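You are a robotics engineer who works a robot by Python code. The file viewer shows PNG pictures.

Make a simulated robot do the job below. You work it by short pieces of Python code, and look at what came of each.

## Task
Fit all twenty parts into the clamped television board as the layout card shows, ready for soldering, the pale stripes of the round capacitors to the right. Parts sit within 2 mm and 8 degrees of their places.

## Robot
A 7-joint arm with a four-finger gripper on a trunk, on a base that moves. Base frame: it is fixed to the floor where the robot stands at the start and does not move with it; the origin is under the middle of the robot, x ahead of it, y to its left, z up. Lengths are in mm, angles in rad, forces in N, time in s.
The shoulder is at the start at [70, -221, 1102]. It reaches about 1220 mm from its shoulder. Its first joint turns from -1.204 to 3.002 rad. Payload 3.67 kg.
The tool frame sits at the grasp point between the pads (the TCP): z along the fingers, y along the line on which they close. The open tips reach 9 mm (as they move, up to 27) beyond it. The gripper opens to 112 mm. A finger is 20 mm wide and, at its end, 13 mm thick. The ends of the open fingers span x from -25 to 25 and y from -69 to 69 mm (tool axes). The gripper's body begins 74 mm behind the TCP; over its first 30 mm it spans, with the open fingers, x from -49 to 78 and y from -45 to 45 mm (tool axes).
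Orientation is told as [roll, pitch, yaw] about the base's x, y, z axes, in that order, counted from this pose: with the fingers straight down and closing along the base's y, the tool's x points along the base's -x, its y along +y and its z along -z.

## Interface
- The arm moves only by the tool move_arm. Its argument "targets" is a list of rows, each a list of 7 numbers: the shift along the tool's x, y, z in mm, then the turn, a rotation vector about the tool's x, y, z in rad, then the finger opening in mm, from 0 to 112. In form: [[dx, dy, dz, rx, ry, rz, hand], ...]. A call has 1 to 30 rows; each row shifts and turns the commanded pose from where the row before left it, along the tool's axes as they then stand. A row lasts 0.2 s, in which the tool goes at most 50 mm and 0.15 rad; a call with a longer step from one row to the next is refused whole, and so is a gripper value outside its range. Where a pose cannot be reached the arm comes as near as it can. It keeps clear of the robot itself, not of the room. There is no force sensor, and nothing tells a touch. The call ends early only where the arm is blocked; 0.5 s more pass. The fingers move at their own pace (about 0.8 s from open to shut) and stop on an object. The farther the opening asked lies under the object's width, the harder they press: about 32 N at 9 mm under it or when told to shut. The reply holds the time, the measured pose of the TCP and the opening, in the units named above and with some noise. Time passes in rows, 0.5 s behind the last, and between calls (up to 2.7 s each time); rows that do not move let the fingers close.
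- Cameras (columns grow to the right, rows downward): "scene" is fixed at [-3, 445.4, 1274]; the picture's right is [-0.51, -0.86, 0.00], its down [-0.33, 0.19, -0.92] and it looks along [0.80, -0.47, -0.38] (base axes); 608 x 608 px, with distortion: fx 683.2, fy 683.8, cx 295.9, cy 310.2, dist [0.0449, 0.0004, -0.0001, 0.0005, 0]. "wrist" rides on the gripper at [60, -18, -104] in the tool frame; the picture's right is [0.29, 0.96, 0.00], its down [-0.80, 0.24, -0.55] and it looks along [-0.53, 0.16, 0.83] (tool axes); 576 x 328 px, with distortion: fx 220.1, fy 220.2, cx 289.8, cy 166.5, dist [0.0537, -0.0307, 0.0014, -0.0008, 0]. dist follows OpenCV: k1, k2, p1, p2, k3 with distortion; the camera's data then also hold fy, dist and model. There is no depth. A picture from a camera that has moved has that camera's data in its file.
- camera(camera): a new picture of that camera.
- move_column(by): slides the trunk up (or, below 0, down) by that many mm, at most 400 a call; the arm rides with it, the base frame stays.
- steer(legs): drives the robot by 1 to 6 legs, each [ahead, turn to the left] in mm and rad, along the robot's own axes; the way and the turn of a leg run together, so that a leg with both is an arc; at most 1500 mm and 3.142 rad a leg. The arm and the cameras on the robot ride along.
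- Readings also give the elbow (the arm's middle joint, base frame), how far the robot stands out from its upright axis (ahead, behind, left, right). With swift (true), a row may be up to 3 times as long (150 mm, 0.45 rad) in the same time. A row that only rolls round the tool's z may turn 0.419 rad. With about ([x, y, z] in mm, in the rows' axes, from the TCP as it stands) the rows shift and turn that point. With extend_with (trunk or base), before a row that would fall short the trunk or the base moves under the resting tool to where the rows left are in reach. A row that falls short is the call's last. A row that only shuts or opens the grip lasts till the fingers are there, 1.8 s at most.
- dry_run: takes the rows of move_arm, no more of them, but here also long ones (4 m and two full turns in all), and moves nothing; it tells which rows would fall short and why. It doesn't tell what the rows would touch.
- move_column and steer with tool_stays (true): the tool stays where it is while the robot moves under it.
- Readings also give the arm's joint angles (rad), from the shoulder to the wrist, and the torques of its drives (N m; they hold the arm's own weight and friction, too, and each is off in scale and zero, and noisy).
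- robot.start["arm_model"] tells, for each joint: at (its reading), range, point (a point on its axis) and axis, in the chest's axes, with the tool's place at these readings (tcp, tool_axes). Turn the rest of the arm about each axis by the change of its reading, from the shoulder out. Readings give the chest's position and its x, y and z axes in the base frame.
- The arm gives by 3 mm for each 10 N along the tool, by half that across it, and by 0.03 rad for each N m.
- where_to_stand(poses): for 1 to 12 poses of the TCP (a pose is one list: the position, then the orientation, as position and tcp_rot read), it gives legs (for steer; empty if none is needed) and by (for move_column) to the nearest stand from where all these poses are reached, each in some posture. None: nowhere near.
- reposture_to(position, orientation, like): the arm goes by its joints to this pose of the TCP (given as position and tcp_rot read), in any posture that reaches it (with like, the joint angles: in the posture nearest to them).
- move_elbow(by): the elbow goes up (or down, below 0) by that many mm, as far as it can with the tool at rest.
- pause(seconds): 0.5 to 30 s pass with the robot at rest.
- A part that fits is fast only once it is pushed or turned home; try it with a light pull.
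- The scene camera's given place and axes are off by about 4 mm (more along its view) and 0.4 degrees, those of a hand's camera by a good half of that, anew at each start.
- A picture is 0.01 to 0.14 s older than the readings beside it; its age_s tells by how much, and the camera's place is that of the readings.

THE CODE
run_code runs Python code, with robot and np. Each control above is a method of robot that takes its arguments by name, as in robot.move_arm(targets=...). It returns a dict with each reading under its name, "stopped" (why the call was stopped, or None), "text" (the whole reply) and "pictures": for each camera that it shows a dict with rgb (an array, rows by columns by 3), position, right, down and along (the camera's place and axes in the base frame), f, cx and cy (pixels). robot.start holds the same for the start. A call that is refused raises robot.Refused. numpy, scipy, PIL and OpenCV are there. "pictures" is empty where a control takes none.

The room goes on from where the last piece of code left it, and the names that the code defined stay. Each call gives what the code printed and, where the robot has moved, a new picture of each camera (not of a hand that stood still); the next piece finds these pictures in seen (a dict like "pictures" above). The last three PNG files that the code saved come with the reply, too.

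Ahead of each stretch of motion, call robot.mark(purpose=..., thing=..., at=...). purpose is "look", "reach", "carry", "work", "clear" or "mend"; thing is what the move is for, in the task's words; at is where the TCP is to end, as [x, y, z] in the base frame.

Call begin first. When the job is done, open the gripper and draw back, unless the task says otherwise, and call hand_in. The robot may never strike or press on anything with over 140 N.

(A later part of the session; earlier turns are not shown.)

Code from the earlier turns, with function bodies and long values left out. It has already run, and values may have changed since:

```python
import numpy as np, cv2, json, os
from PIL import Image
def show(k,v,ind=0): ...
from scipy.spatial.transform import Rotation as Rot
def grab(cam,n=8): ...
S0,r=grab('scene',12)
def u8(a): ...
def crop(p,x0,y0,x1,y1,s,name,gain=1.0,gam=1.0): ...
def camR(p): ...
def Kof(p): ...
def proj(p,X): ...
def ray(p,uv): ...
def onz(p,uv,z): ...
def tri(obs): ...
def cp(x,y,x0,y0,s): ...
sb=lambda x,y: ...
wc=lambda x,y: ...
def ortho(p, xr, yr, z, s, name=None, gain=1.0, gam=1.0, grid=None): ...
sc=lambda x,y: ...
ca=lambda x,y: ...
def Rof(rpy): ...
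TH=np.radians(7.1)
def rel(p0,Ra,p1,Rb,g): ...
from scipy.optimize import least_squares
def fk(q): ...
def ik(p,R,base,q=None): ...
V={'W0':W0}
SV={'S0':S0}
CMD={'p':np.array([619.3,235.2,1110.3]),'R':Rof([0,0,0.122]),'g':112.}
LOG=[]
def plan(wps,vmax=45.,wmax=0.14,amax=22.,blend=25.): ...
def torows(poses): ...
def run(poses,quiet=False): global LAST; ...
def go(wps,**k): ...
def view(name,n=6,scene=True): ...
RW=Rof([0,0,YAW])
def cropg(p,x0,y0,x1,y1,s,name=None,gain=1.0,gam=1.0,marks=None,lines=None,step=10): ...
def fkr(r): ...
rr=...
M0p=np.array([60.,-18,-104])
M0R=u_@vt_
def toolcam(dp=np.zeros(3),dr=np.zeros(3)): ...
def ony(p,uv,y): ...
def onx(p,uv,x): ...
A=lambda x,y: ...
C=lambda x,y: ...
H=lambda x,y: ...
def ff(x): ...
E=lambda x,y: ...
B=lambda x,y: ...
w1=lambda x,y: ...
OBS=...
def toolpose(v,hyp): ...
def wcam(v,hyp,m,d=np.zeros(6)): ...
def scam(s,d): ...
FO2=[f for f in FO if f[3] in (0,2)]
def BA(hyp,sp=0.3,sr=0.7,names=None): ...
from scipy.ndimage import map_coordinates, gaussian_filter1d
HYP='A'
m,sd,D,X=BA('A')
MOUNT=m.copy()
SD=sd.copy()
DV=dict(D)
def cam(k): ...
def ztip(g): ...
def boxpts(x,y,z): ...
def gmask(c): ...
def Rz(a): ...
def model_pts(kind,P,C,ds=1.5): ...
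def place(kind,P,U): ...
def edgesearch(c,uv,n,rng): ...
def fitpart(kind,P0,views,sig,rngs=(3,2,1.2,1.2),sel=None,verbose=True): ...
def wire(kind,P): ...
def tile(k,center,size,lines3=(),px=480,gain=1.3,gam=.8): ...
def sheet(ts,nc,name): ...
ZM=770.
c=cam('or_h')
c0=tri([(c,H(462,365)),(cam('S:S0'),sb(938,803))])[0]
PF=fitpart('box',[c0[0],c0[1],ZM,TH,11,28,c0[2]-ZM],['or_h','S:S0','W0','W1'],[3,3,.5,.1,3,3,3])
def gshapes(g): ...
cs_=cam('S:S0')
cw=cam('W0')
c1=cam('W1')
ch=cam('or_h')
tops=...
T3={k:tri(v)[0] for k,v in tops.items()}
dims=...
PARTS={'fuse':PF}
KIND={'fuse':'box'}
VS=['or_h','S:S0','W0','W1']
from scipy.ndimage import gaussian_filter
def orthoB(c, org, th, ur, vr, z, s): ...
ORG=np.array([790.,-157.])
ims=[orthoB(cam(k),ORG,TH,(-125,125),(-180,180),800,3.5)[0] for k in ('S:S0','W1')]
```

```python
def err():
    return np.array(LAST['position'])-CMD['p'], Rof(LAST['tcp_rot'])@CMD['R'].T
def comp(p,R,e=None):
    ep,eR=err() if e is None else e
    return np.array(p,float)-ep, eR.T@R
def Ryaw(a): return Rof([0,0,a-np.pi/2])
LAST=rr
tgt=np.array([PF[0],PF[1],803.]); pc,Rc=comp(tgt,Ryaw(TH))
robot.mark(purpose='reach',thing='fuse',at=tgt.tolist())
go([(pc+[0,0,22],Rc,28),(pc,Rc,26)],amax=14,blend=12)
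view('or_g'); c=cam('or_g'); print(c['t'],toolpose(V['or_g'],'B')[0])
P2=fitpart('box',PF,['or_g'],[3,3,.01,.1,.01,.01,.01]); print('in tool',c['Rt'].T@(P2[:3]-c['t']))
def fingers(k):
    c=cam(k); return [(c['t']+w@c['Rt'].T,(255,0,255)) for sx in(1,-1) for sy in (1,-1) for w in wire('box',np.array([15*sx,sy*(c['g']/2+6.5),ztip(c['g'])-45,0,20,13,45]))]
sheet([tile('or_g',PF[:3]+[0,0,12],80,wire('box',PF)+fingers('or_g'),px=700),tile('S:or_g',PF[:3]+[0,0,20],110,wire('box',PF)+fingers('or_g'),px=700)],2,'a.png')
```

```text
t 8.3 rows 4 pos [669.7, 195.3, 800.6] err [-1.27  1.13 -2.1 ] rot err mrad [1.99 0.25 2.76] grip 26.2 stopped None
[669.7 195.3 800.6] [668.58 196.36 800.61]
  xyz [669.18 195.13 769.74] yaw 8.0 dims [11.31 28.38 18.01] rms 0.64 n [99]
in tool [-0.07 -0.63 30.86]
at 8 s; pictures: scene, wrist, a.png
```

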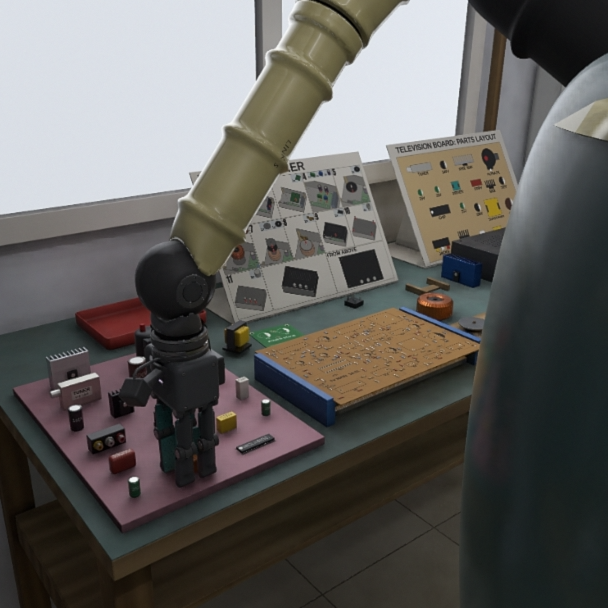

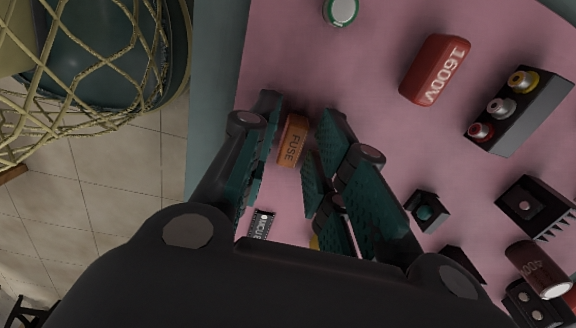

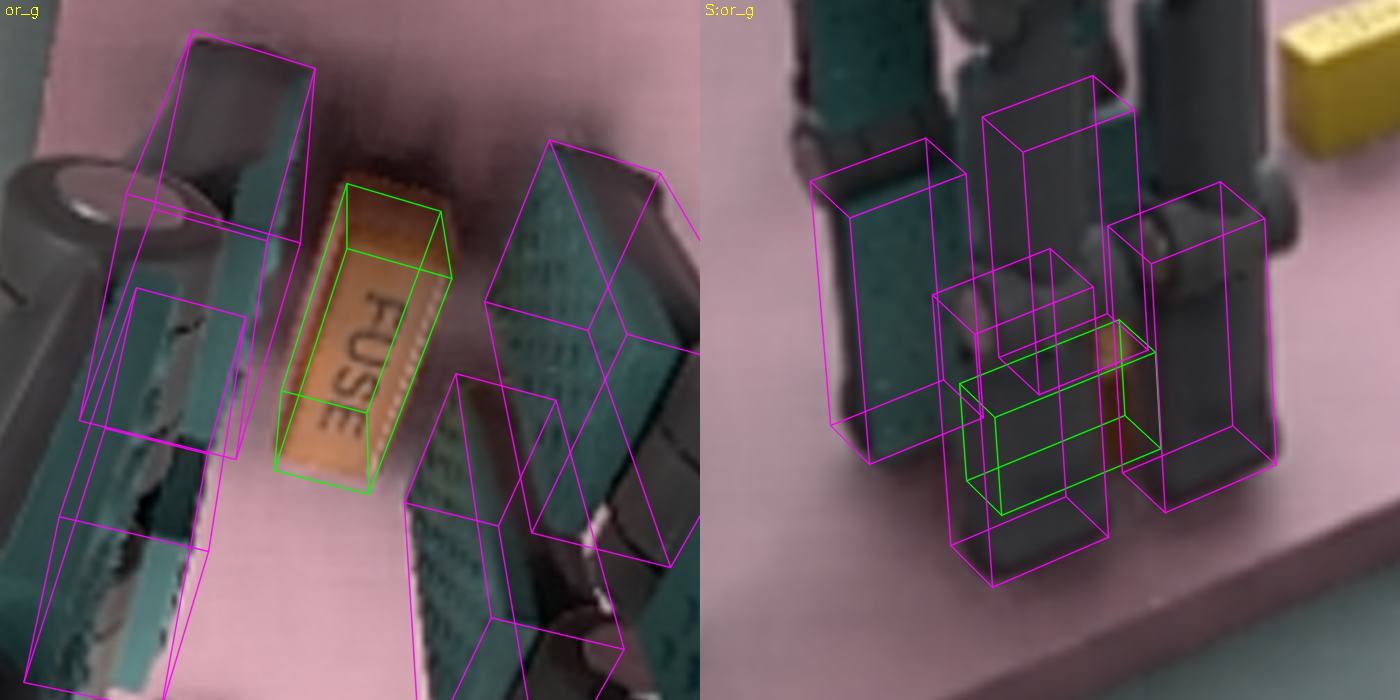

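```python
def track(cr,uvr,Xp,cn,nrm=(0,0,1),hs=6,rng=4):
    """patch round uvr in view cr (plane through Xp) found in view cn"""
    nrm=np.array(nrm,float); d=ray(cr,uvr); Xp=cr['position']+d*(np.dot(Xp-cr['position'],nrm)/np.dot(d,nrm)); u0=proj(cn,Xp)
    g=np.arange(-hs,hs+.1,1.); G=np.stack(np.meshgrid(g,g),-1).reshape(-1,2)
    dd=ray(cn,u0+G); Xs=cn['position']+dd*(np.dot(Xp-cn['position'],nrm)/(dd@nrm))[:,None]; ur=proj(cr,Xs)
    sm=lambda c,u:np.stack([map_coordinates(c['rgb'][...,k],[u[:,1],u[:,0]],order=1,mode='nearest') for k in range(3)],-1)
    w=np.exp(-.5*(G**2).sum(1)/(hs*.7)**2)[:,None]
    def nz(a): a=(a-(a*w).sum(0)/w.sum())*np.sqrt(w); return a/(np.linalg.norm(a)+1e-9)
    T=nz(sm(cr,ur)); f=lambda o:(nz(sm(cn,u0+G+o))-T).ravel()
    best=min([(np.sum(f(np.array([a,b]))**2),a,b) for a in range(-rng,rng+1) for b in range(-rng,rng+1)])
    s=least_squares(f,np.array(best[1:],float)+.01,diff_step=None,x_scale=1.,method='lm'); return u0+s.x,1-s.cost
nf=(-np.cos(TH),-np.sin(TH),0)
cg=cam('or_g'); ch=cam('or_h'); mk=gmask(cg)
for n,o in OBS.items():
    if 'or_h' in o:
        u=proj(cg,X[n])
        if 6<u[0]<570 and 4<u[1]<322 and not mk[int(u[1]),int(u[0])]:
            uv,q=track(ch,o['or_h'],X[n],cg,nf if n[:4] in('scre','knob','s1BL','s1BR') else (0,0,1),hs=13 if n[:3] in('gre','bro','blk') else 6); print(n,uv,uv-u,round(q,2))
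            if q>.85: o['or_g']=uv
for n,uv in dict(redtxt=B(520,275),fusetxt=H(462,365)).items():
    u2,q=track(ch,uv,T3['red'] if n[0]=='r' else c0,cg,hs=9); print(n,u2,q); OBS[n]=dict(or_h=uv,or_g=u2)
OBS['dot']['or_g']=track(ch,OBS['dot']['or_h'],X['dot'],cg,hs=5)[0]
OBS['redtxt'].update(S=sb(612,767),W0=wc(937,552),W1=w1(828,648)); OBS['fusetxt'].update(S=sb(938,803),W0=wc(785,375),W1=w1(683,420))
for hyp in 'AB':
    m_,sd_,D_,X_=BA(hyp,sp=1.5,sr=2.5)
    for k in ('or_h','or_g'): print(k,'true-cmd',wcam(V[k],hyp,m_,D_[k])['t']-V[k]['cmd']['p'])
def fkc(r,ch=np.array([131.6,7.8,1102.]),h=0.1222):
    a,b,_=fk(np.array(r['joint angles'])); return ch+Rz(h)@a,Rz(h)@b
for L in LOG: print('fk-cmd',fkc(L['r'])[0]-L['cmd']['p'],Rot.from_matrix(fkc(L['r'])[1]@L['cmd']['R'].T).as_rotvec()*1e3,L['r']['chest position'],L['r']['trunk travel left (down, up)'])
for k in ('or_h','or_g'): t,Rt=toolpose(V[k],'B'); print('B-cmd',t-V[k]['cmd']['p'],Rot.from_matrix(Rt@V[k]['cmd']['R'].T).as_rotvec()*1e3)
```

```text
green1 [343.37   7.7 ] [ 2.4  -4.14] 0.93
brown [557.08 290.12] [ 1.26 -2.99] 0.97
dot [264.21 216.1 ] [ 1.24 -2.12] 0.95
screw1 [523.49 204.49] [ 0.79 -2.83] 0.95
jFL [555.32  73.58] [ 0.64 -3.23] 0.95
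jBR [506.51 157.45] [ 1.39 -2.87] 0.72
jFR [487.65 150.68] [ 1.86 -2.94] 0.99
knobU [537.17 314.64] [ 0.93 -2.58] 0.96
knobL [523.72 296.76] [ 0.91 -2.06] 0.97
s1BL [524.44 173.8 ] [ 0.64 -2.9 ] 0.99
s1BR [493.72 201.81] [ 1.89 -1.72] 1.0
redtxt [445.34  72.58] 0.9679212973679994
fusetxt [293.18 146.19] 0.7119130586543877
A cost 41.1 mount [ 0.68 -2.03  0.83  0.61 -1.84  0.5 ] tips [ 8.96 26.48] scene [-0.46 -5.74 -1.07 -5.01 -3.51 -3.3 ]
{'W0': array([ 0.16,  0.65,  1.41, -0.12, -0.42, -0.42]), 'W1': array([ 0.3 ,  0.71, -0.35,  1.01, -0.46,  1.15]), 'or_g': array([-0.48, -1.17,  0.13,  0.25, -0.42, -0.51]), 'or_h': array([ 0.05,  0.21, -1.02,  0.26,  1.04, -0.26])}
or_h true-cmd [-1.35 -0.29 -0.72]
or_g true-cmd [-1.75 -0.04 -1.97]
B cost 41.9 mount [ 0.6  -2.21  0.85 -0.54 -1.44 -0.06] tips [ 8.95 26.48] scene [-1.68 -4.76 -1.83 -4.53 -3.19 -3.1 ]
{'W0': array([-0.22,  1.06,  1.31,  0.05,  0.15, -0.07]), 'W1': array([ 1.08,  0.79, -0.59,  1.25, -0.83, -0.58]), 'or_g': array([-0.45, -0.86, -1.  ,  0.27, -0.71, -0.21]), 'or_h': array([-0.21, -0.56,  0.49,  0.22,  1.21,  1.13])}
or_h true-cmd [-2.4   1.1  -1.93]
or_g true-cmd [-2.83  1.33 -3.08]
fk-cmd [-0.93  0.27 -1.23] [ 3.18  2.99 -3.65] [131.1, 7.2, 1102.8] [-550.0, 290.0]
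fk-cmd [-0.26  0.72 -1.48] [ 0.86 -3.19  2.96] [131.3, 7.0, 1102.9] [-550.0, 290.0]
B-cmd [-2.19  1.66 -2.42] [ 1.93  4.51 -5.23]
B-cmd [-2.38  2.19 -2.09] [1.15 2.18 1.85]
at 8 s; pictures: none, as the robot has not moved
```

```python
CO=np.array([-1.4,0.6,-1.1])
def toolpose(v,hyp='F'):
    tA,RA=v['tcp'],Rof(v['rpy']); RB=camR(v).T@M0R; tB=v['position']-RB@M0p
    if hyp=='A': return tA,RA
    if hyp=='B': return tB,RB
    if 'prior' not in v:
        t=(tA+tB)/2 if 'cmd' not in v or v.get('contact') else (tA+tB+v['cmd']['p']+CO)/3
        v['prior']=(t,Rot.from_matrix(np.array([RA,RB])).mean().as_matrix())
    return v['prior']
del OBS['fusetxt']['or_g']
HYP='F'; MOUNT,SD,DV,X=BA('F',sp=.55,sr=1.2)
for k in ('or_h','or_g'): print(k,cam(k)['t'],cam(k)['t']-V[k]['cmd']['p'])
print({k:X[k] for k in ('matNL','matNR','matFL','hole','s1BL','s1BR','tuBR','green1','fusetxt')})
PF=fitpart('box',PF,['or_g','or_h','S:S0','W0','W1'],[3,3,1,.1,2,2,2]); c=cam('or_g'); print('in tool',c['Rt'].T@(PF[:3]-c['t']))
def otile(k,P,z,half=22,s=12,gain=1.5,lines=True):
    a,_=orthoB(cam(k),P[:2],P[3],(-half,half),(-half,half),z,s); b=u8(255*np.clip(a*gain/255,0,1)**.8).copy(); n=b.shape[0]; h=n/2-.5
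    if lines:
        cv2.line(b,(int(h),0),(int(h),n),(0,255,0),1); cv2.line(b,(0,int(h)),(n,int(h)),(0,255,0),1)
        if len(P)>5: cv2.rectangle(b,(int(h-P[5]/2*s),int(h-P[4]/2*s)),(int(h+P[5]/2*s),int(h+P[4]/2*s)),(0,255,255),1)
    cv2.putText(b,k,(4,14),0,.5,(255,255,0),1); return b
sheet([otile(k,PF,PF[2]+PF[6],s=14) for k in ('or_g','or_h')]+[tile(k,PF[:3]+[0,0,9],50,wire('box',PF),px=616,gain=1.8) for k in ('or_g','or_h')],2,'a.png')
```

```text
F cost 44.0 mount [ 0.84 -2.38  1.06 -1.66 -4.08 -0.69] tips [ 8.93 26.34] scene [-1.32 -5.36 -3.1  -6.06 -5.42 -2.34]
{'W0': array([-0.  ,  0.21,  0.38,  0.07, -0.31,  0.11]), 'W1': array([ 0.27,  0.31, -0.14,  0.52, -0.33,  0.33]), 'or_g': array([-0.26, -0.55, -0.23,  0.09, -0.22, -0.45]), 'or_h': array([0.01, 0.04, 0.05, 0.25, 0.53, 0.15])}
or_h [680.34 198.63 848.97] [-1.66  0.63 -1.03]
or_g [669.02 194.92 800.7 ] [-1.94  0.75 -2.  ]
{'matNL': array([616.2 , 294.07, 769.54]), 'matNR': array([652.56,   7.71, 768.45]), 'matFL': array([999.98, 341.71, 770.31]), 'hole': array([936.78, 108.15, 771.17]), 's1BL': array([838.38, 235.83, 770.23]), 's1BR': array([843.12, 206.63, 768.97]), 'tuBR': array([901.21, 236.61, 770.89]), 'green1': array([660.31, 264.44, 790.16]), 'fusetxt': array([669.37, 195.38, 786.52])}
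  xyz [668.9  194.89 769.01] yaw 6.9 dims [11.66 28.49 18.27] rms 0.42 n [102, 48, 102, 102, 102]
in tool [ 0.03 -0.2  31.7 ]
at 8 s; pictures: a.png
```

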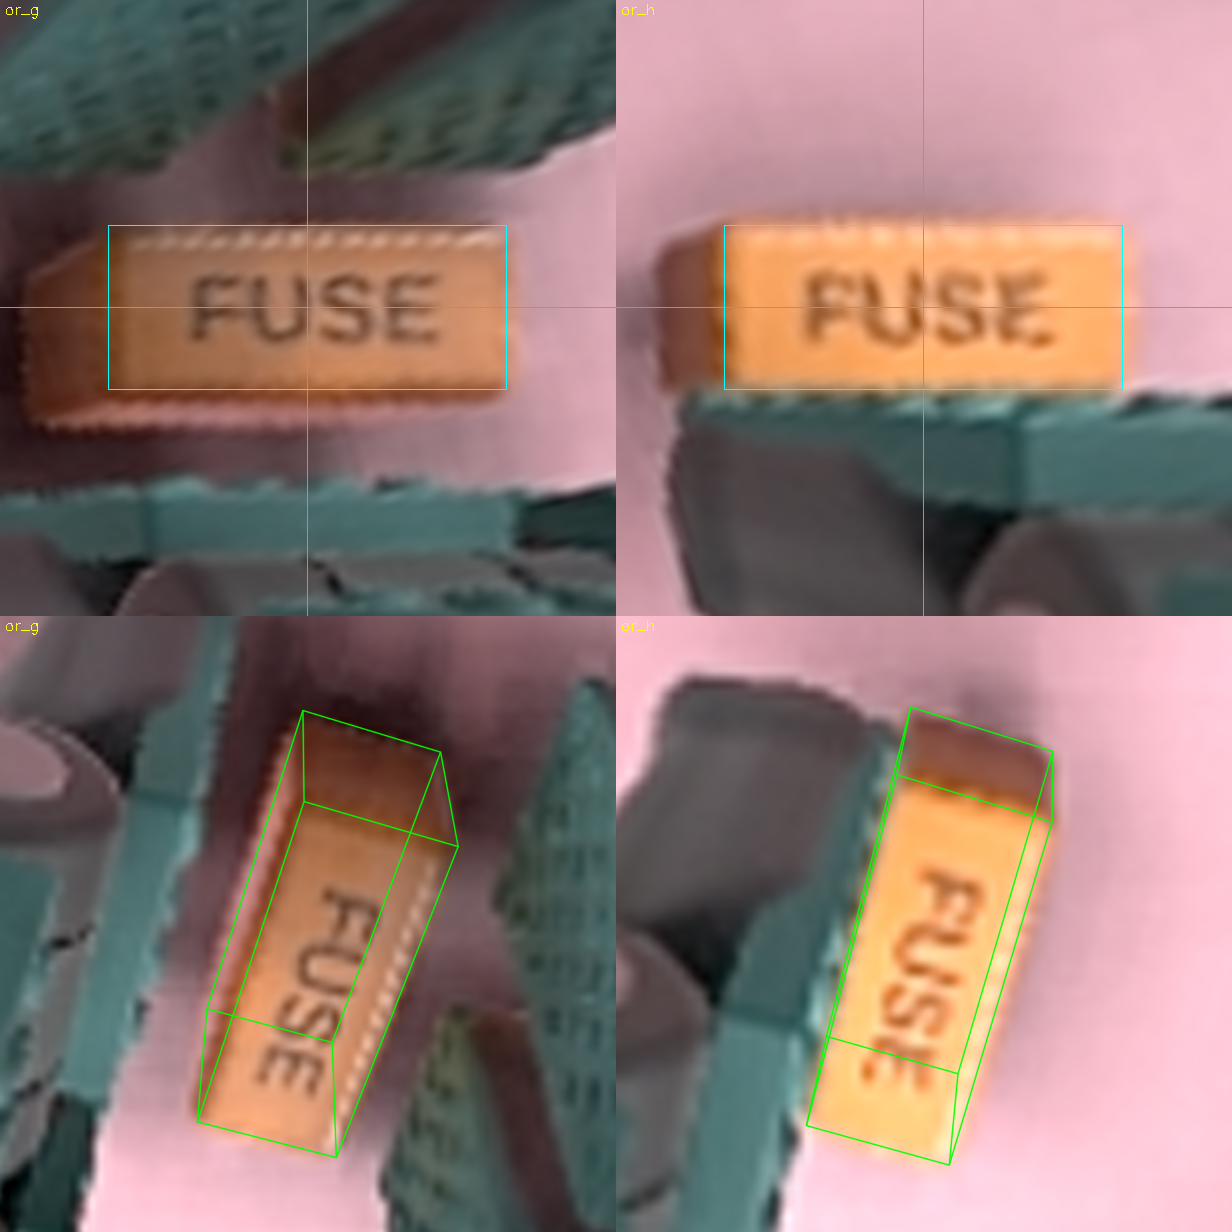

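```python
def B2W(u,v,z): return np.array([ORG[0]+u*np.cos(TH)-v*np.sin(TH),ORG[1]+u*np.sin(TH)+v*np.cos(TH),z])
def W2B(p): return (Rz(-TH)@(np.array(p)-[*ORG,0]))
def simcam(t,R,g):
    v=dict(V['or_g']); v['prior']=(np.array(t,float),R); v['g']=g; return wcam(v,'F',MOUNT)
base_,_=orthoB(cam('S:S0'),ORG,TH,(-125,125),(-180,180),799,1.3); ts=[]
for (u,v,z) in [(-20,100,900),(-20,40,900),(-10,-20,900),(-20,-70,890),(-35,-100,880),(-40,-130,870),(-50,-130,870),(-74,-130,870),(-74,-165,860)]:
    _,ok=orthoB(simcam(B2W(u,v,z),RW,11),ORG,TH,(-125,125),(-180,180),799,1.3); b=u8(base_*(0.35+0.9*ok[...,None])).copy(); cv2.putText(b,str((u,v,z)),(4,14),0,.5,(255,255,0),1); ts.append(b)
sheet(ts,3,'a.png')
```

```text
at 8 s; pictures: a.png
```

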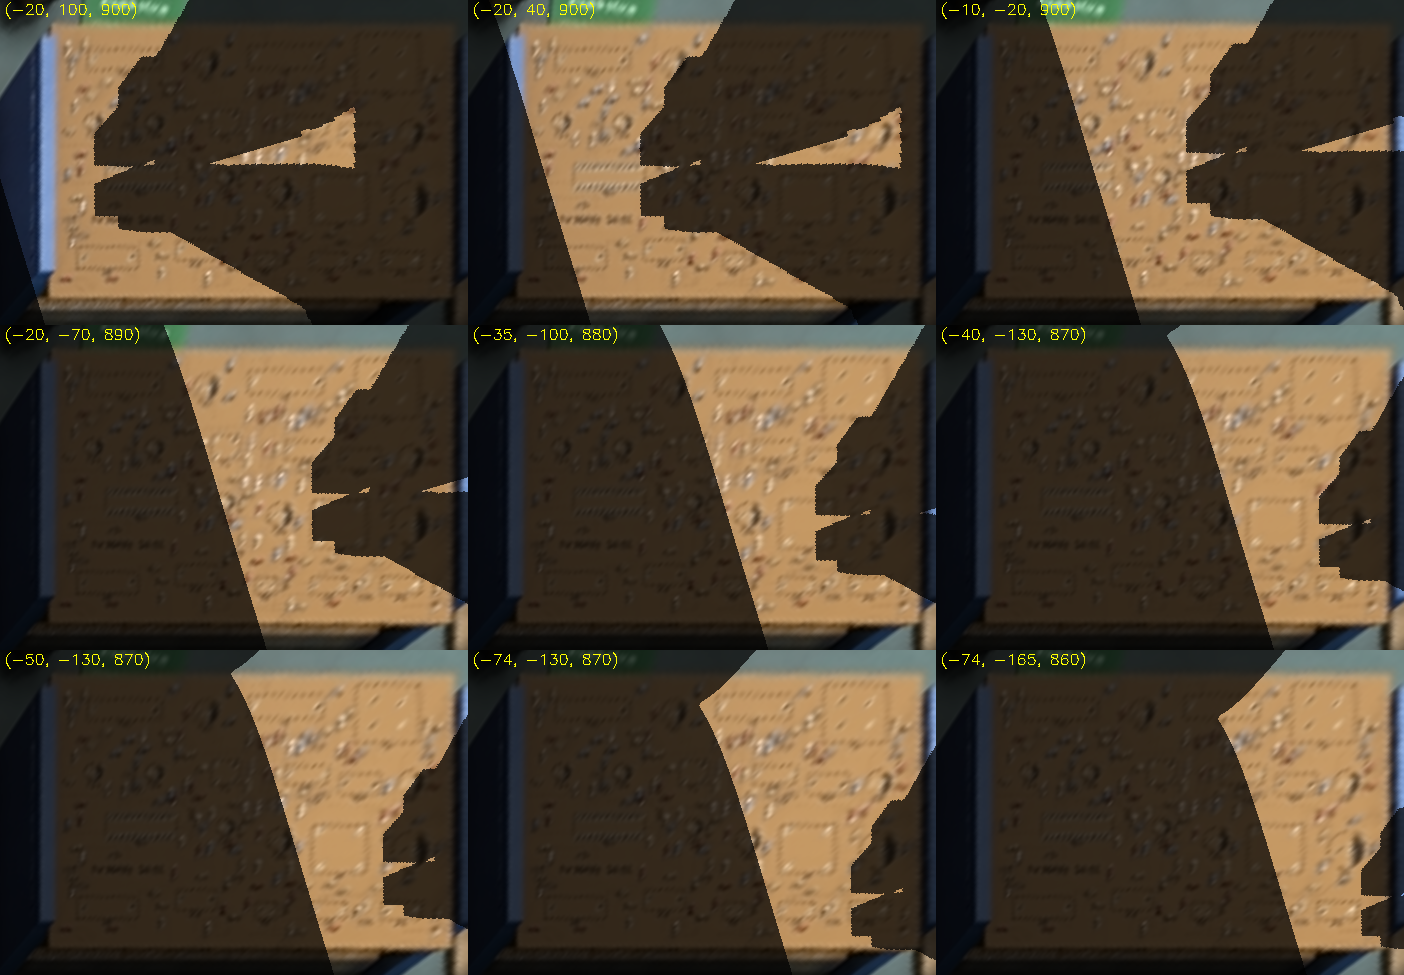

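```python
def grip(g): return [(CMD['p'].copy(),CMD['R'].copy(),float(g))]
robot.mark(purpose='carry',thing='fuse',at=B2W(-74.5,-130.6,831).tolist())
p0=CMD['p'].copy(); R_=CMD['R'].copy()
run(grip(2)+[(p0+[0,0,dz],R_,2.) for dz in (4,14,32,45)])
view('or_l'); c=cam('or_l')
INH=dict(p=cam('or_g')['Rt'].T@(PF[:3]-cam('or_g')['t']))
def heldP(k,Pm,pin,dyaw=0):
    c=cam(k); P=Pm.copy(); P[:3]=c['t']+c['Rt']@pin; P[3]=np.arctan2(c['Rt'][1,1],c['Rt'][0,1])+dyaw; return P
Ph=heldP('or_l',PF,INH['p'])
sheet([tile('or_l',Ph[:3]+[0,0,12],70,wire('box',Ph),px=700,gain=2),tile('S:or_l',Ph[:3]+[0,0,-10],130,wire('box',Ph),px=700)],2,'a.png')
```

```text
t 10.1 rows 5 pos [669.8, 194.7, 846.5] err [-1.17  0.53 -1.2 ] rot err mrad [1.99 0.25 2.76] grip 13.4 stopped None
at 10 s; pictures: scene, wrist, a.png
```

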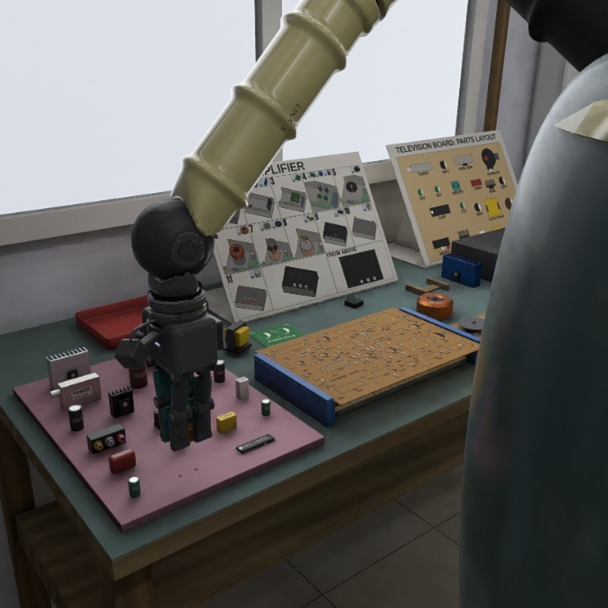

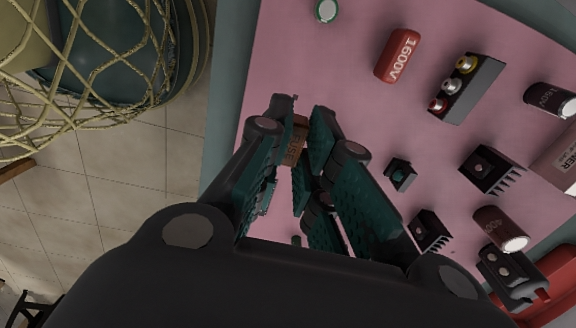

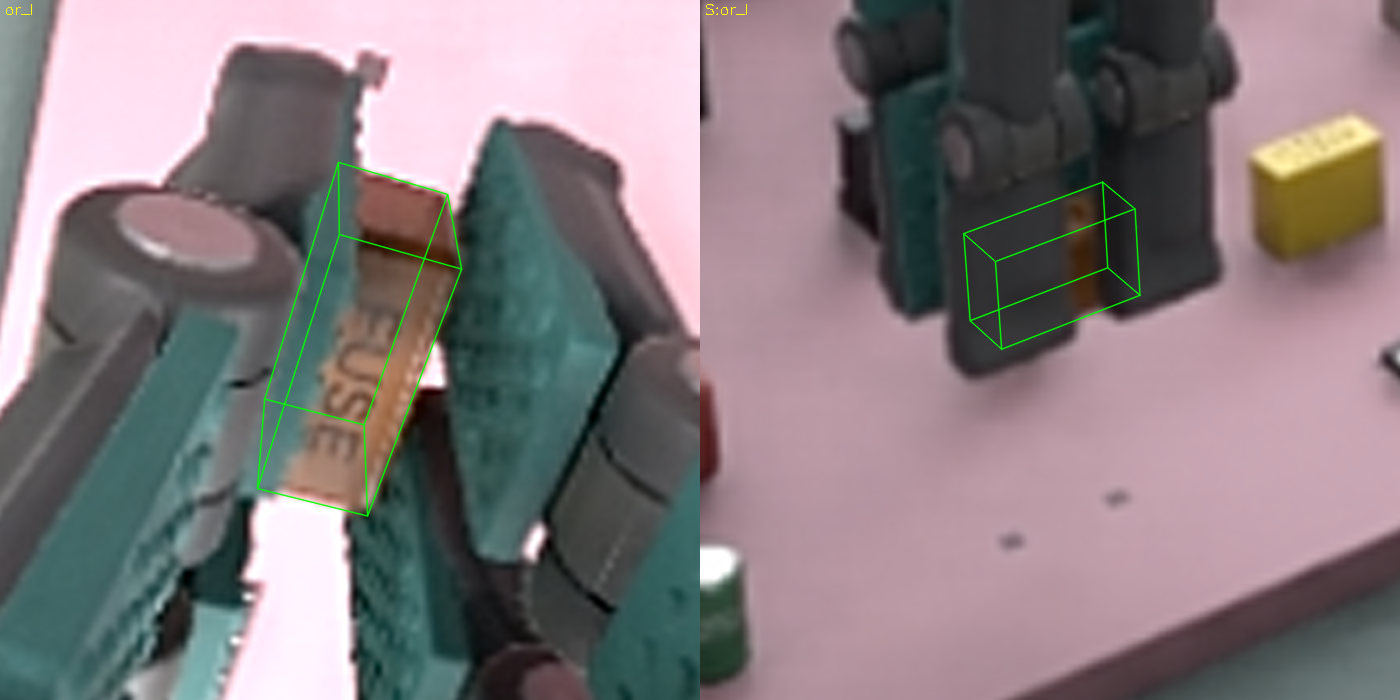

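```python
def C2(u,v,z): return B2W(u,v,z)-CO
RC=CMD['R'].copy()
go([(C2(-66,300,880),RC,2),(C2(-40,30,893),RC,2)]); view('b1')
go([(C2(-30,-50,888),RC,2)]); view('b2')
go([(C2(-35,-125,870),RC,2)]); view('b3')
ts=[]
for k,nm in (('b1','a.png'),('b2','b.png'),('b3','c.png')):
    a,ok=orthoB(cam(k),ORG,TH,(-125,125),(-180,180),799,4); Image.fromarray(u8(a*1.1)).save(nm)
```

```text
t 13.3 rows 10 pos [747.8, -133.2, 892.7] err [-0.2  -0.43 -1.4 ] rot err mrad [1.99 0.25 2.76] grip 13.4 stopped None
t 14.5 rows 4 pos [766.8, -209.7, 889.0] err [-1.01  1.22 -0.1 ] rot err mrad [3.98 0.5  2.76] grip 13.4 stopped None
t 15.7 rows 4 pos [771.6, -285.1, 869.4] err [-0.52  0.87 -1.7 ] rot err mrad [ 4.23 -1.48  2.77] grip 13.4 stopped None
at 16 s; pictures: scene, wrist, a.png, b.png, c.png
```

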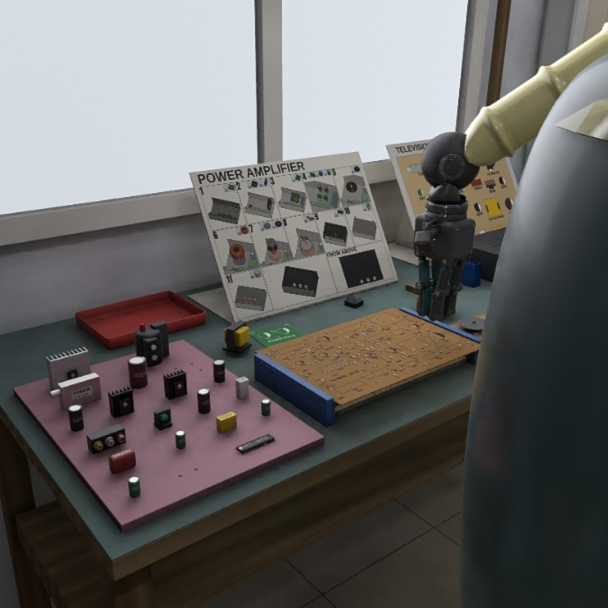

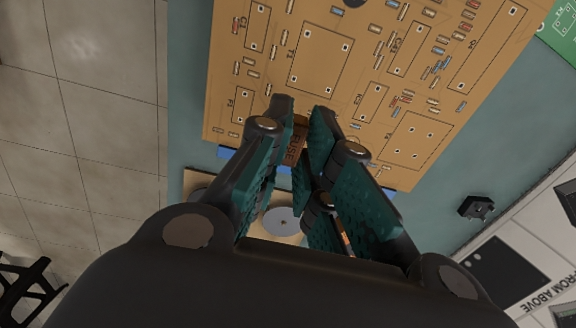

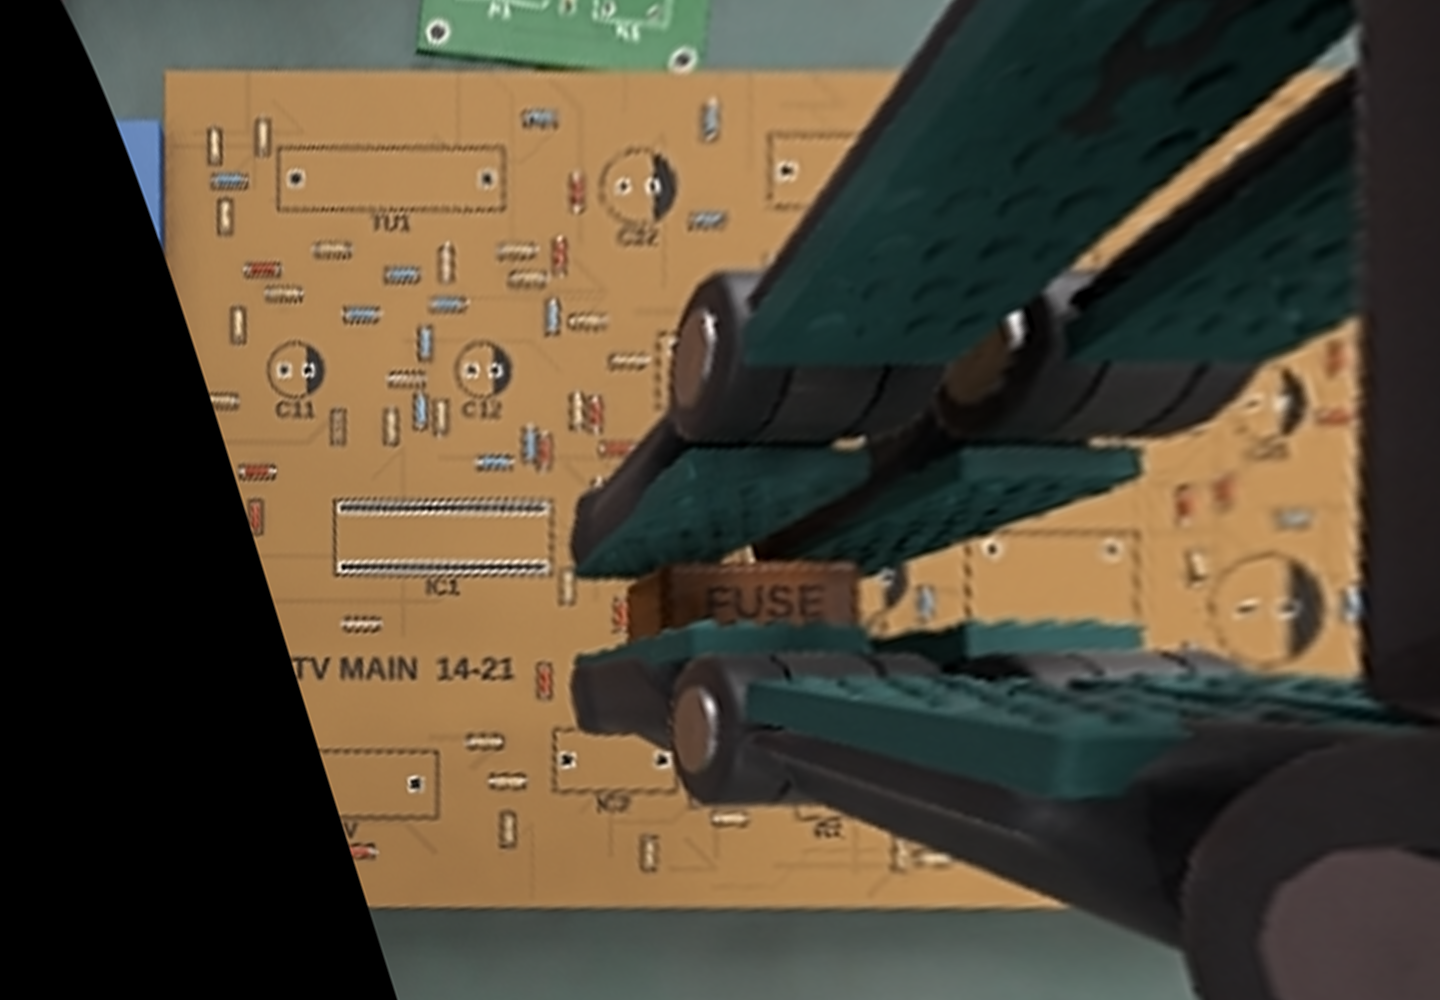

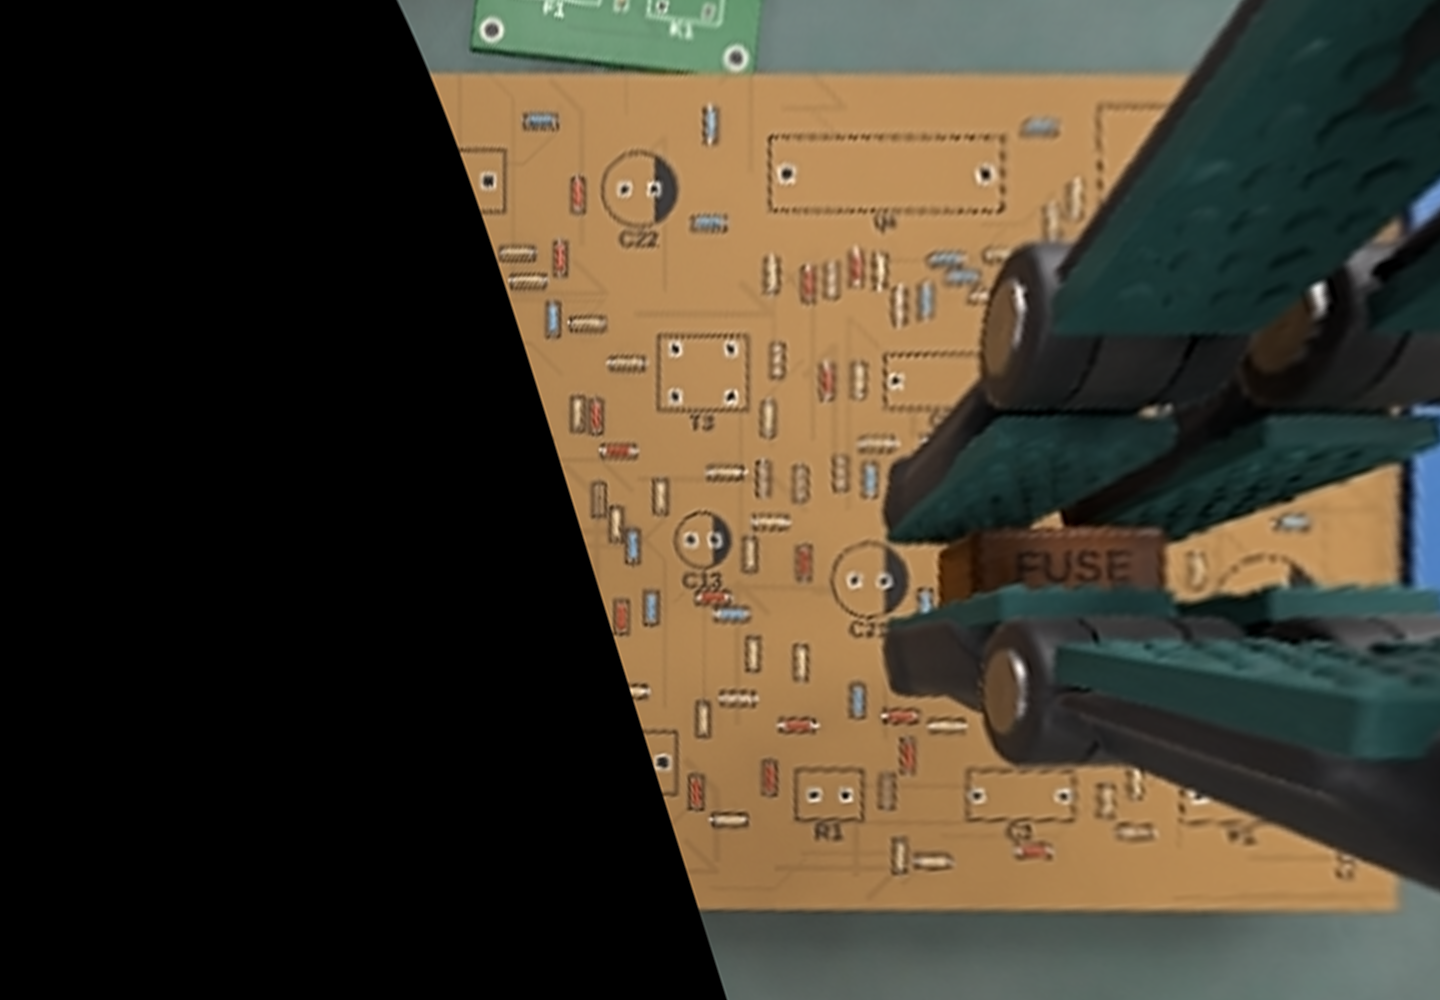

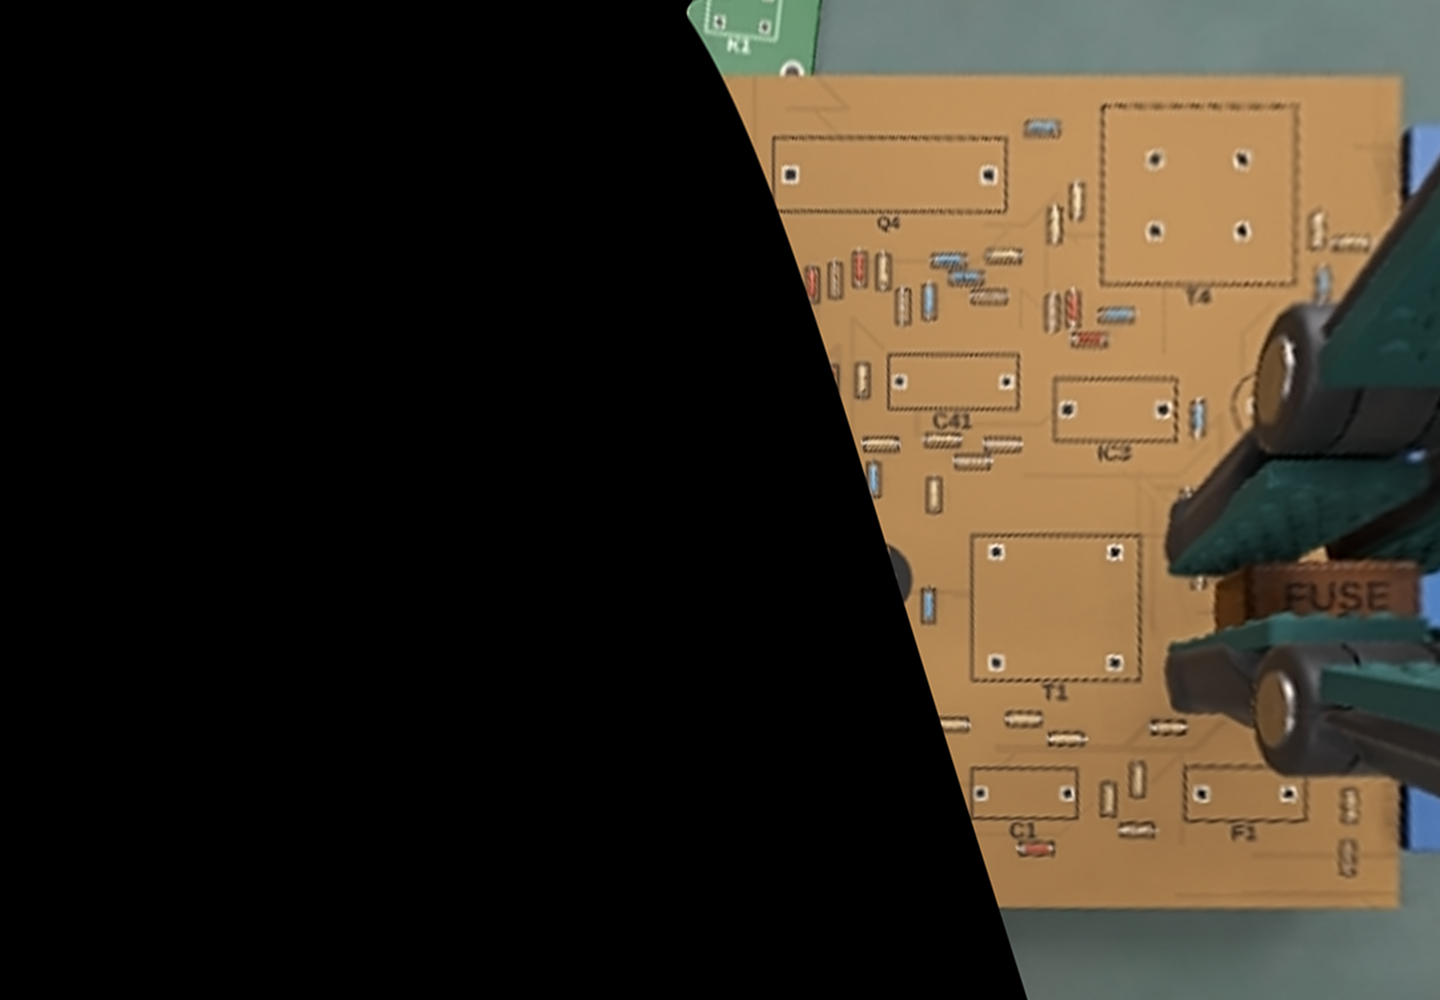

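```python
ZB=799.; MS=3; UR=(-115,115); VR=(-165,150)
PLACED={}; HELDMASK=True
def occl(c,placed):
    mk=gmask(c).copy()
    if 't' in c and c.get('held'):
        for b in [boxpts([-c['held'][0],c['held'][0]],[-c['held'][1],c['held'][1]],[0,c['held'][2]])]:
            cv2.fillConvexPoly(mk,cv2.convexHull(np.clip(proj(c,c['t']+b@c['Rt'].T),-2000,2000).astype(np.int32)),1)
    for n in placed:
        P=PLACED[n]; b=P[:3]+boxpts([-P[4]/2-2,P[4]/2+2],[-P[5]/2-2,P[5]/2+2],[0,P[6]+1])@Rz(P[3]).T
        if np.min((b-c['position'])@c['along'])>15: cv2.fillConvexPoly(mk,cv2.convexHull(np.clip(proj(c,b),-2000,2000).astype(np.int32)),1)
    mk[:2]=1;mk[-2:]=1;mk[:,:2]=1;mk[:,-2:]=1
    return mk
_us=UR[1]-(np.arange((UR[1]-UR[0])*MS)+.5)/MS; _vs=VR[1]-(np.arange((VR[1]-VR[0])*MS)+.5)/MS; GV,GU=np.meshgrid(_vs,_us)
def B2Wa(u,v,z): return np.stack([ORG[0]+u*np.cos(TH)-v*np.sin(TH),ORG[1]+u*np.sin(TH)+v*np.cos(TH),np.zeros_like(u)+z],-1)
def bortho(k):
    c=cam(k); Xw=B2Wa(GU,GV,ZB); uv=proj(c,Xw).astype(np.float32)
    a=cv2.remap(c['rgb'].astype(np.float32),uv[...,0],uv[...,1],cv2.INTER_CUBIC)
    ok=cv2.remap(1-occl(c,c.get('placed',[])),uv[...,0],uv[...,1],cv2.INTER_NEAREST)>0
    d=Xw-c['position']; dist=np.linalg.norm(d,axis=-1); ok&=(d@c['along'])/dist>0.55
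    J=np.abs(np.gradient(uv[...,0],axis=0)*np.gradient(uv[...,1],axis=1)-np.gradient(uv[...,0],axis=1)*np.gradient(uv[...,1],axis=0))*MS*MS
    o=ok.astype(np.float32); bg=cv2.GaussianBlur(a*o[...,None],(0,0),7*MS)/(cv2.GaussianBlur(o,(0,0),7*MS)[...,None]+1e-6)
    return a/np.maximum(bg,5),ok,np.sqrt(J)
def mosaic(keys):
    num=0;den=1e-9
    for k in keys:
        a,ok,J=bortho(k); w=np.minimum(cv2.distanceTransform(ok.astype(np.uint8),cv2.DIST_L2,3)/12,1)*J**4
        num=num+a*w[...,None]; den=den+w
    return (num/den[...,None]).astype(np.float32),den
def match(k,MO,FE,hs=15,rng=9,blur=2.0):
    a,ok,J=bortho(k); c=cam(k); a=cv2.GaussianBlur(a.astype(np.float32),(0,0),blur); M_=cv2.GaussianBlur(MO,(0,0),blur); out={}
    for i,(r_,c_) in enumerate(FE):
        if not ok[r_-hs-3:r_+hs+4,c_-hs-3:c_+hs+4].all(): continue
        cc=cv2.matchTemplate(a[r_-hs-rng:r_+hs+rng+1,c_-hs-rng:c_+hs+rng+1],M_[r_-hs:r_+hs+1,c_-hs:c_+hs+1],cv2.TM_CCOEFF_NORMED)
        y,x=np.unravel_index(cc.argmax(),cc.shape)
        if cc[y,x]<.7 or y in(0,2*rng) or x in(0,2*rng): continue
        dy=.5*(cc[y-1,x]-cc[y+1,x])/(cc[y-1,x]-2*cc[y,x]+cc[y+1,x]); dx=.5*(cc[y,x-1]-cc[y,x+1])/(cc[y,x-1]-2*cc[y,x]+cc[y,x+1])
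        out[i]=proj(c,B2W(_us[r_]-(y+dy-rng)/MS,_vs[c_]-(x+dx-rng)/MS,ZB))
    return out
def feats(MO):
    g=cv2.GaussianBlur(MO.mean(2),(0,0),2.5); mk=((GU>-100)&(GU<102)&(GV<133)&(GV>-156)).astype(np.uint8); mk[:26]=0;mk[-26:]=0;mk[:,:26]=0;mk[:,-26:]=0
    return cv2.goodFeaturesToTrack(g,400,.02,18,mask=mk,blockSize=13).reshape(-1,2)[:,::-1].astype(int)
def nray(c,uv):
    return (np.atleast_2d(ray(c,uv))@camR(c).T)
def BA2(BO,sp=.55,sr=1.2,verbose=True):
    global MOUNT,SD,ZB,X
    vs=sorted(({k for o in OBS.values() for k in o}|set(BO))-{'S','S:S0'}); allv=vs+['S']; rec=[]; pid={}
    for n,o in OBS.items():
        if len(o)>1:
            for k,uv in o.items(): rec.append((pid.setdefault(n,len(pid)),allv.index(k),0,.4,*nray(S0 if k=='S' else V[k],uv)[0]))
    for k,o in BO.items():
        kk='S' if k=='S:S0' else k; ids=[i for i in o if sum(i in q for q in BO.values())>1]
        if ids:
            for i,d in zip(ids,nray(S0 if kk=='S' else V[kk],np.array([o[i] for i in ids]))): rec.append((pid.setdefault(i,len(pid)),allv.index(kk),1,.3,*d))
    rec=np.array(rec); pi=rec[:,0].astype(int); vi=rec[:,1].astype(int); pl=np.zeros(len(pid)); pl[pi]=rec[:,2]; dn=rec[:,4:]; ff_=np.array([220.]*len(vs)+[683.])[vi]/rec[:,3]
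    pri=[toolpose(V[k]) for k in vs]; T0=np.array([p[0] for p in pri]); R0s=np.array([p[1] for p in pri]); fo=np.array([f[0] for f in FO2]); W={'w':ff_/400}
    def f(x,ret=False):
        m,zt,sd,zb,D=x[:6],x[6:8],x[8:14],x[14],x[15:].reshape(-1,6); q=toolcam(m[:3],m[3:6]*1e-3); Rt=Rot.from_rotvec(D[:,3:]*1e-3).as_matrix()@R0s; s_=scam(S0,sd)
        Cs=np.r_[T0+D[:,:3]+Rt@q['position'],[s_['position']]]; Rc=np.r_[Rt@camR(q).T,[camR(s_).T]]
        d=np.einsum('nij,nj->ni',Rc[vi],dn); C_=Cs[vi]; M=(np.eye(3)-d[:,:,None]*d[:,None,:]); Mw=M*(W['w']**2)[:,None,None]
        A_=np.zeros((len(pid),3,3)); b=np.zeros((len(pid),3)); np.add.at(A_,pi,Mw); np.add.at(b,pi,np.einsum('nij,nj->ni',Mw,C_)); A_[:,2,2]+=1e4*pl; b[:,2]+=1e4*pl*zb
        Xp=np.linalg.solve(A_,b[...,None])[...,0]; dist=np.linalg.norm(Xp[pi]-C_,axis=1)
        if ret: return Xp,ff_/dist
        res=np.einsum('nij,nj->ni',M,Xp[pi]-C_)*(ff_/dist)[:,None]
        return np.r_[res.ravel(),((proj(q,[[a,b,zt[k//2]] for uv,a,b,k in FO2])-fo)/.7).ravel(),m[:3]/2.5,m[3:]/4,(zt[0]-9)/.5,sd[:3]/5,sd[3:]/7,(D[:,:3]/sp).ravel(),(D[:,3:]/sr).ravel()]
    x=np.r_[MOUNT,9,26.4,SD,ZB,np.ravel([DV.get(k,np.zeros(6)) for k in vs])]
    W['w']=f(x,True)[1]
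    for it in range(4):
        r0=f(x); J=np.array([(f(x+1e-3*e)-r0)/1e-3 for e in np.eye(len(x))]).T; w=1/np.sqrt(1+(r0/1.5)**2); w[-6*len(vs)-13:]=1
        Hh=(J*w[:,None]).T@(J*w[:,None]); x=x-np.linalg.solve(Hh,(J*w[:,None]).T@(r0*w))
    sg=np.sqrt(np.diag(np.linalg.inv(Hh))); MOUNT,SD,ZB=x[:6],x[8:14],x[14]; DV.update(dict(zip(vs,x[15:].reshape(-1,6)))); Xp=f(x,True)[0]; X={n:Xp[i] for n,i in pid.items() if isinstance(n,str)}
    if verbose: print('n',len(rec),'rms',round(np.sqrt(np.mean(f(x)[:3*len(rec)]**2)*1.5),2),'mount',MOUNT,'+-',sg[:6],'tips',x[6:8],'scene',SD,'ZB %.2f +- %.2f'%(ZB,sg[14]))
for k in ('or_l','b1','b2','b3'): V[k]['held']=(16,8,33)
BK=['b1','b2','b3','W1','W0','S:S0']
for it in range(3):
    MO,den=mosaic(BK); FE=feats(MO); BO={k:match(k,MO,FE,blur=2. if k[0]=='b' else 3.) for k in BK}; print({k:len(v) for k,v in BO.items()}); BA2(BO)
print({k:DV[k] for k in DV})
MO,den=mosaic(BK); Image.fromarray(u8(cv2.resize(MO,None,fx=1.5,fy=1.5,interpolation=cv2.INTER_CUBIC)*[190,145,85])).save('a.png')
```

```text
{'b1': 104, 'b2': 122, 'b3': 88, 'W1': 96, 'W0': 25, 'S:S0': 128}
n 494 rms 0.46 mount [ 0.89 -2.04  1.07  0.01 -4.47  0.68] +- [0.23 0.21 0.57 0.99 1.19 1.13] tips [ 8.94 26.2 ] scene [-0.35 -5.63 -1.27 -5.18 -3.41 -3.04] ZB 797.34 +- 0.67
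{'b1': 104, 'b2': 122, 'b3': 87, 'W1': 124, 'W0': 40, 'S:S0': 171}
n 612 rms 0.51 mount [ 0.92 -1.91  1.08  0.69 -4.73  1.15] +- [0.23 0.2  0.57 0.95 1.15 1.12] tips [ 8.96 26.17] scene [-0.63 -6.38 -0.04 -5.02 -2.24 -2.11] ZB 797.29 +- 0.67
{'b1': 106, 'b2': 122, 'b3': 88, 'W1': 124, 'W0': 41, 'S:S0': 174}
n 619 rms 0.51 mount [ 0.93 -1.91  1.08  0.66 -4.76  1.14] +- [0.23 0.2  0.57 0.95 1.15 1.12] tips [ 8.96 26.17] scene [-0.52 -6.37  0.02 -4.93 -2.19 -2.19] ZB 797.27 +- 0.67
{'W0': array([-0.15,  0.44,  0.48, -0.26, -0.09,  0.58]), 'W1': array([ 0.08,  0.51, -0.12,  1.04, -0.11, -0.37]), 'or_g': array([-0.24, -0.79, -0.14,  0.05,  0.01, -0.22]), 'or_h': array([ 0.09, -0.21,  0.16,  0.06,  0.26,  0.38]), 'b1': array([-0.11,  0.16, -0.36,  0.01,  0.19, -0.68]), 'b2': array([ 0.44, -0.13, -0.38, -0.37, -0.2 ,  0.55]), 'b3': array([-0.1 ,  0.1 ,  0.36,  0.07,  0.3 , -0.41])}
at 16 s; pictures: a.png
```

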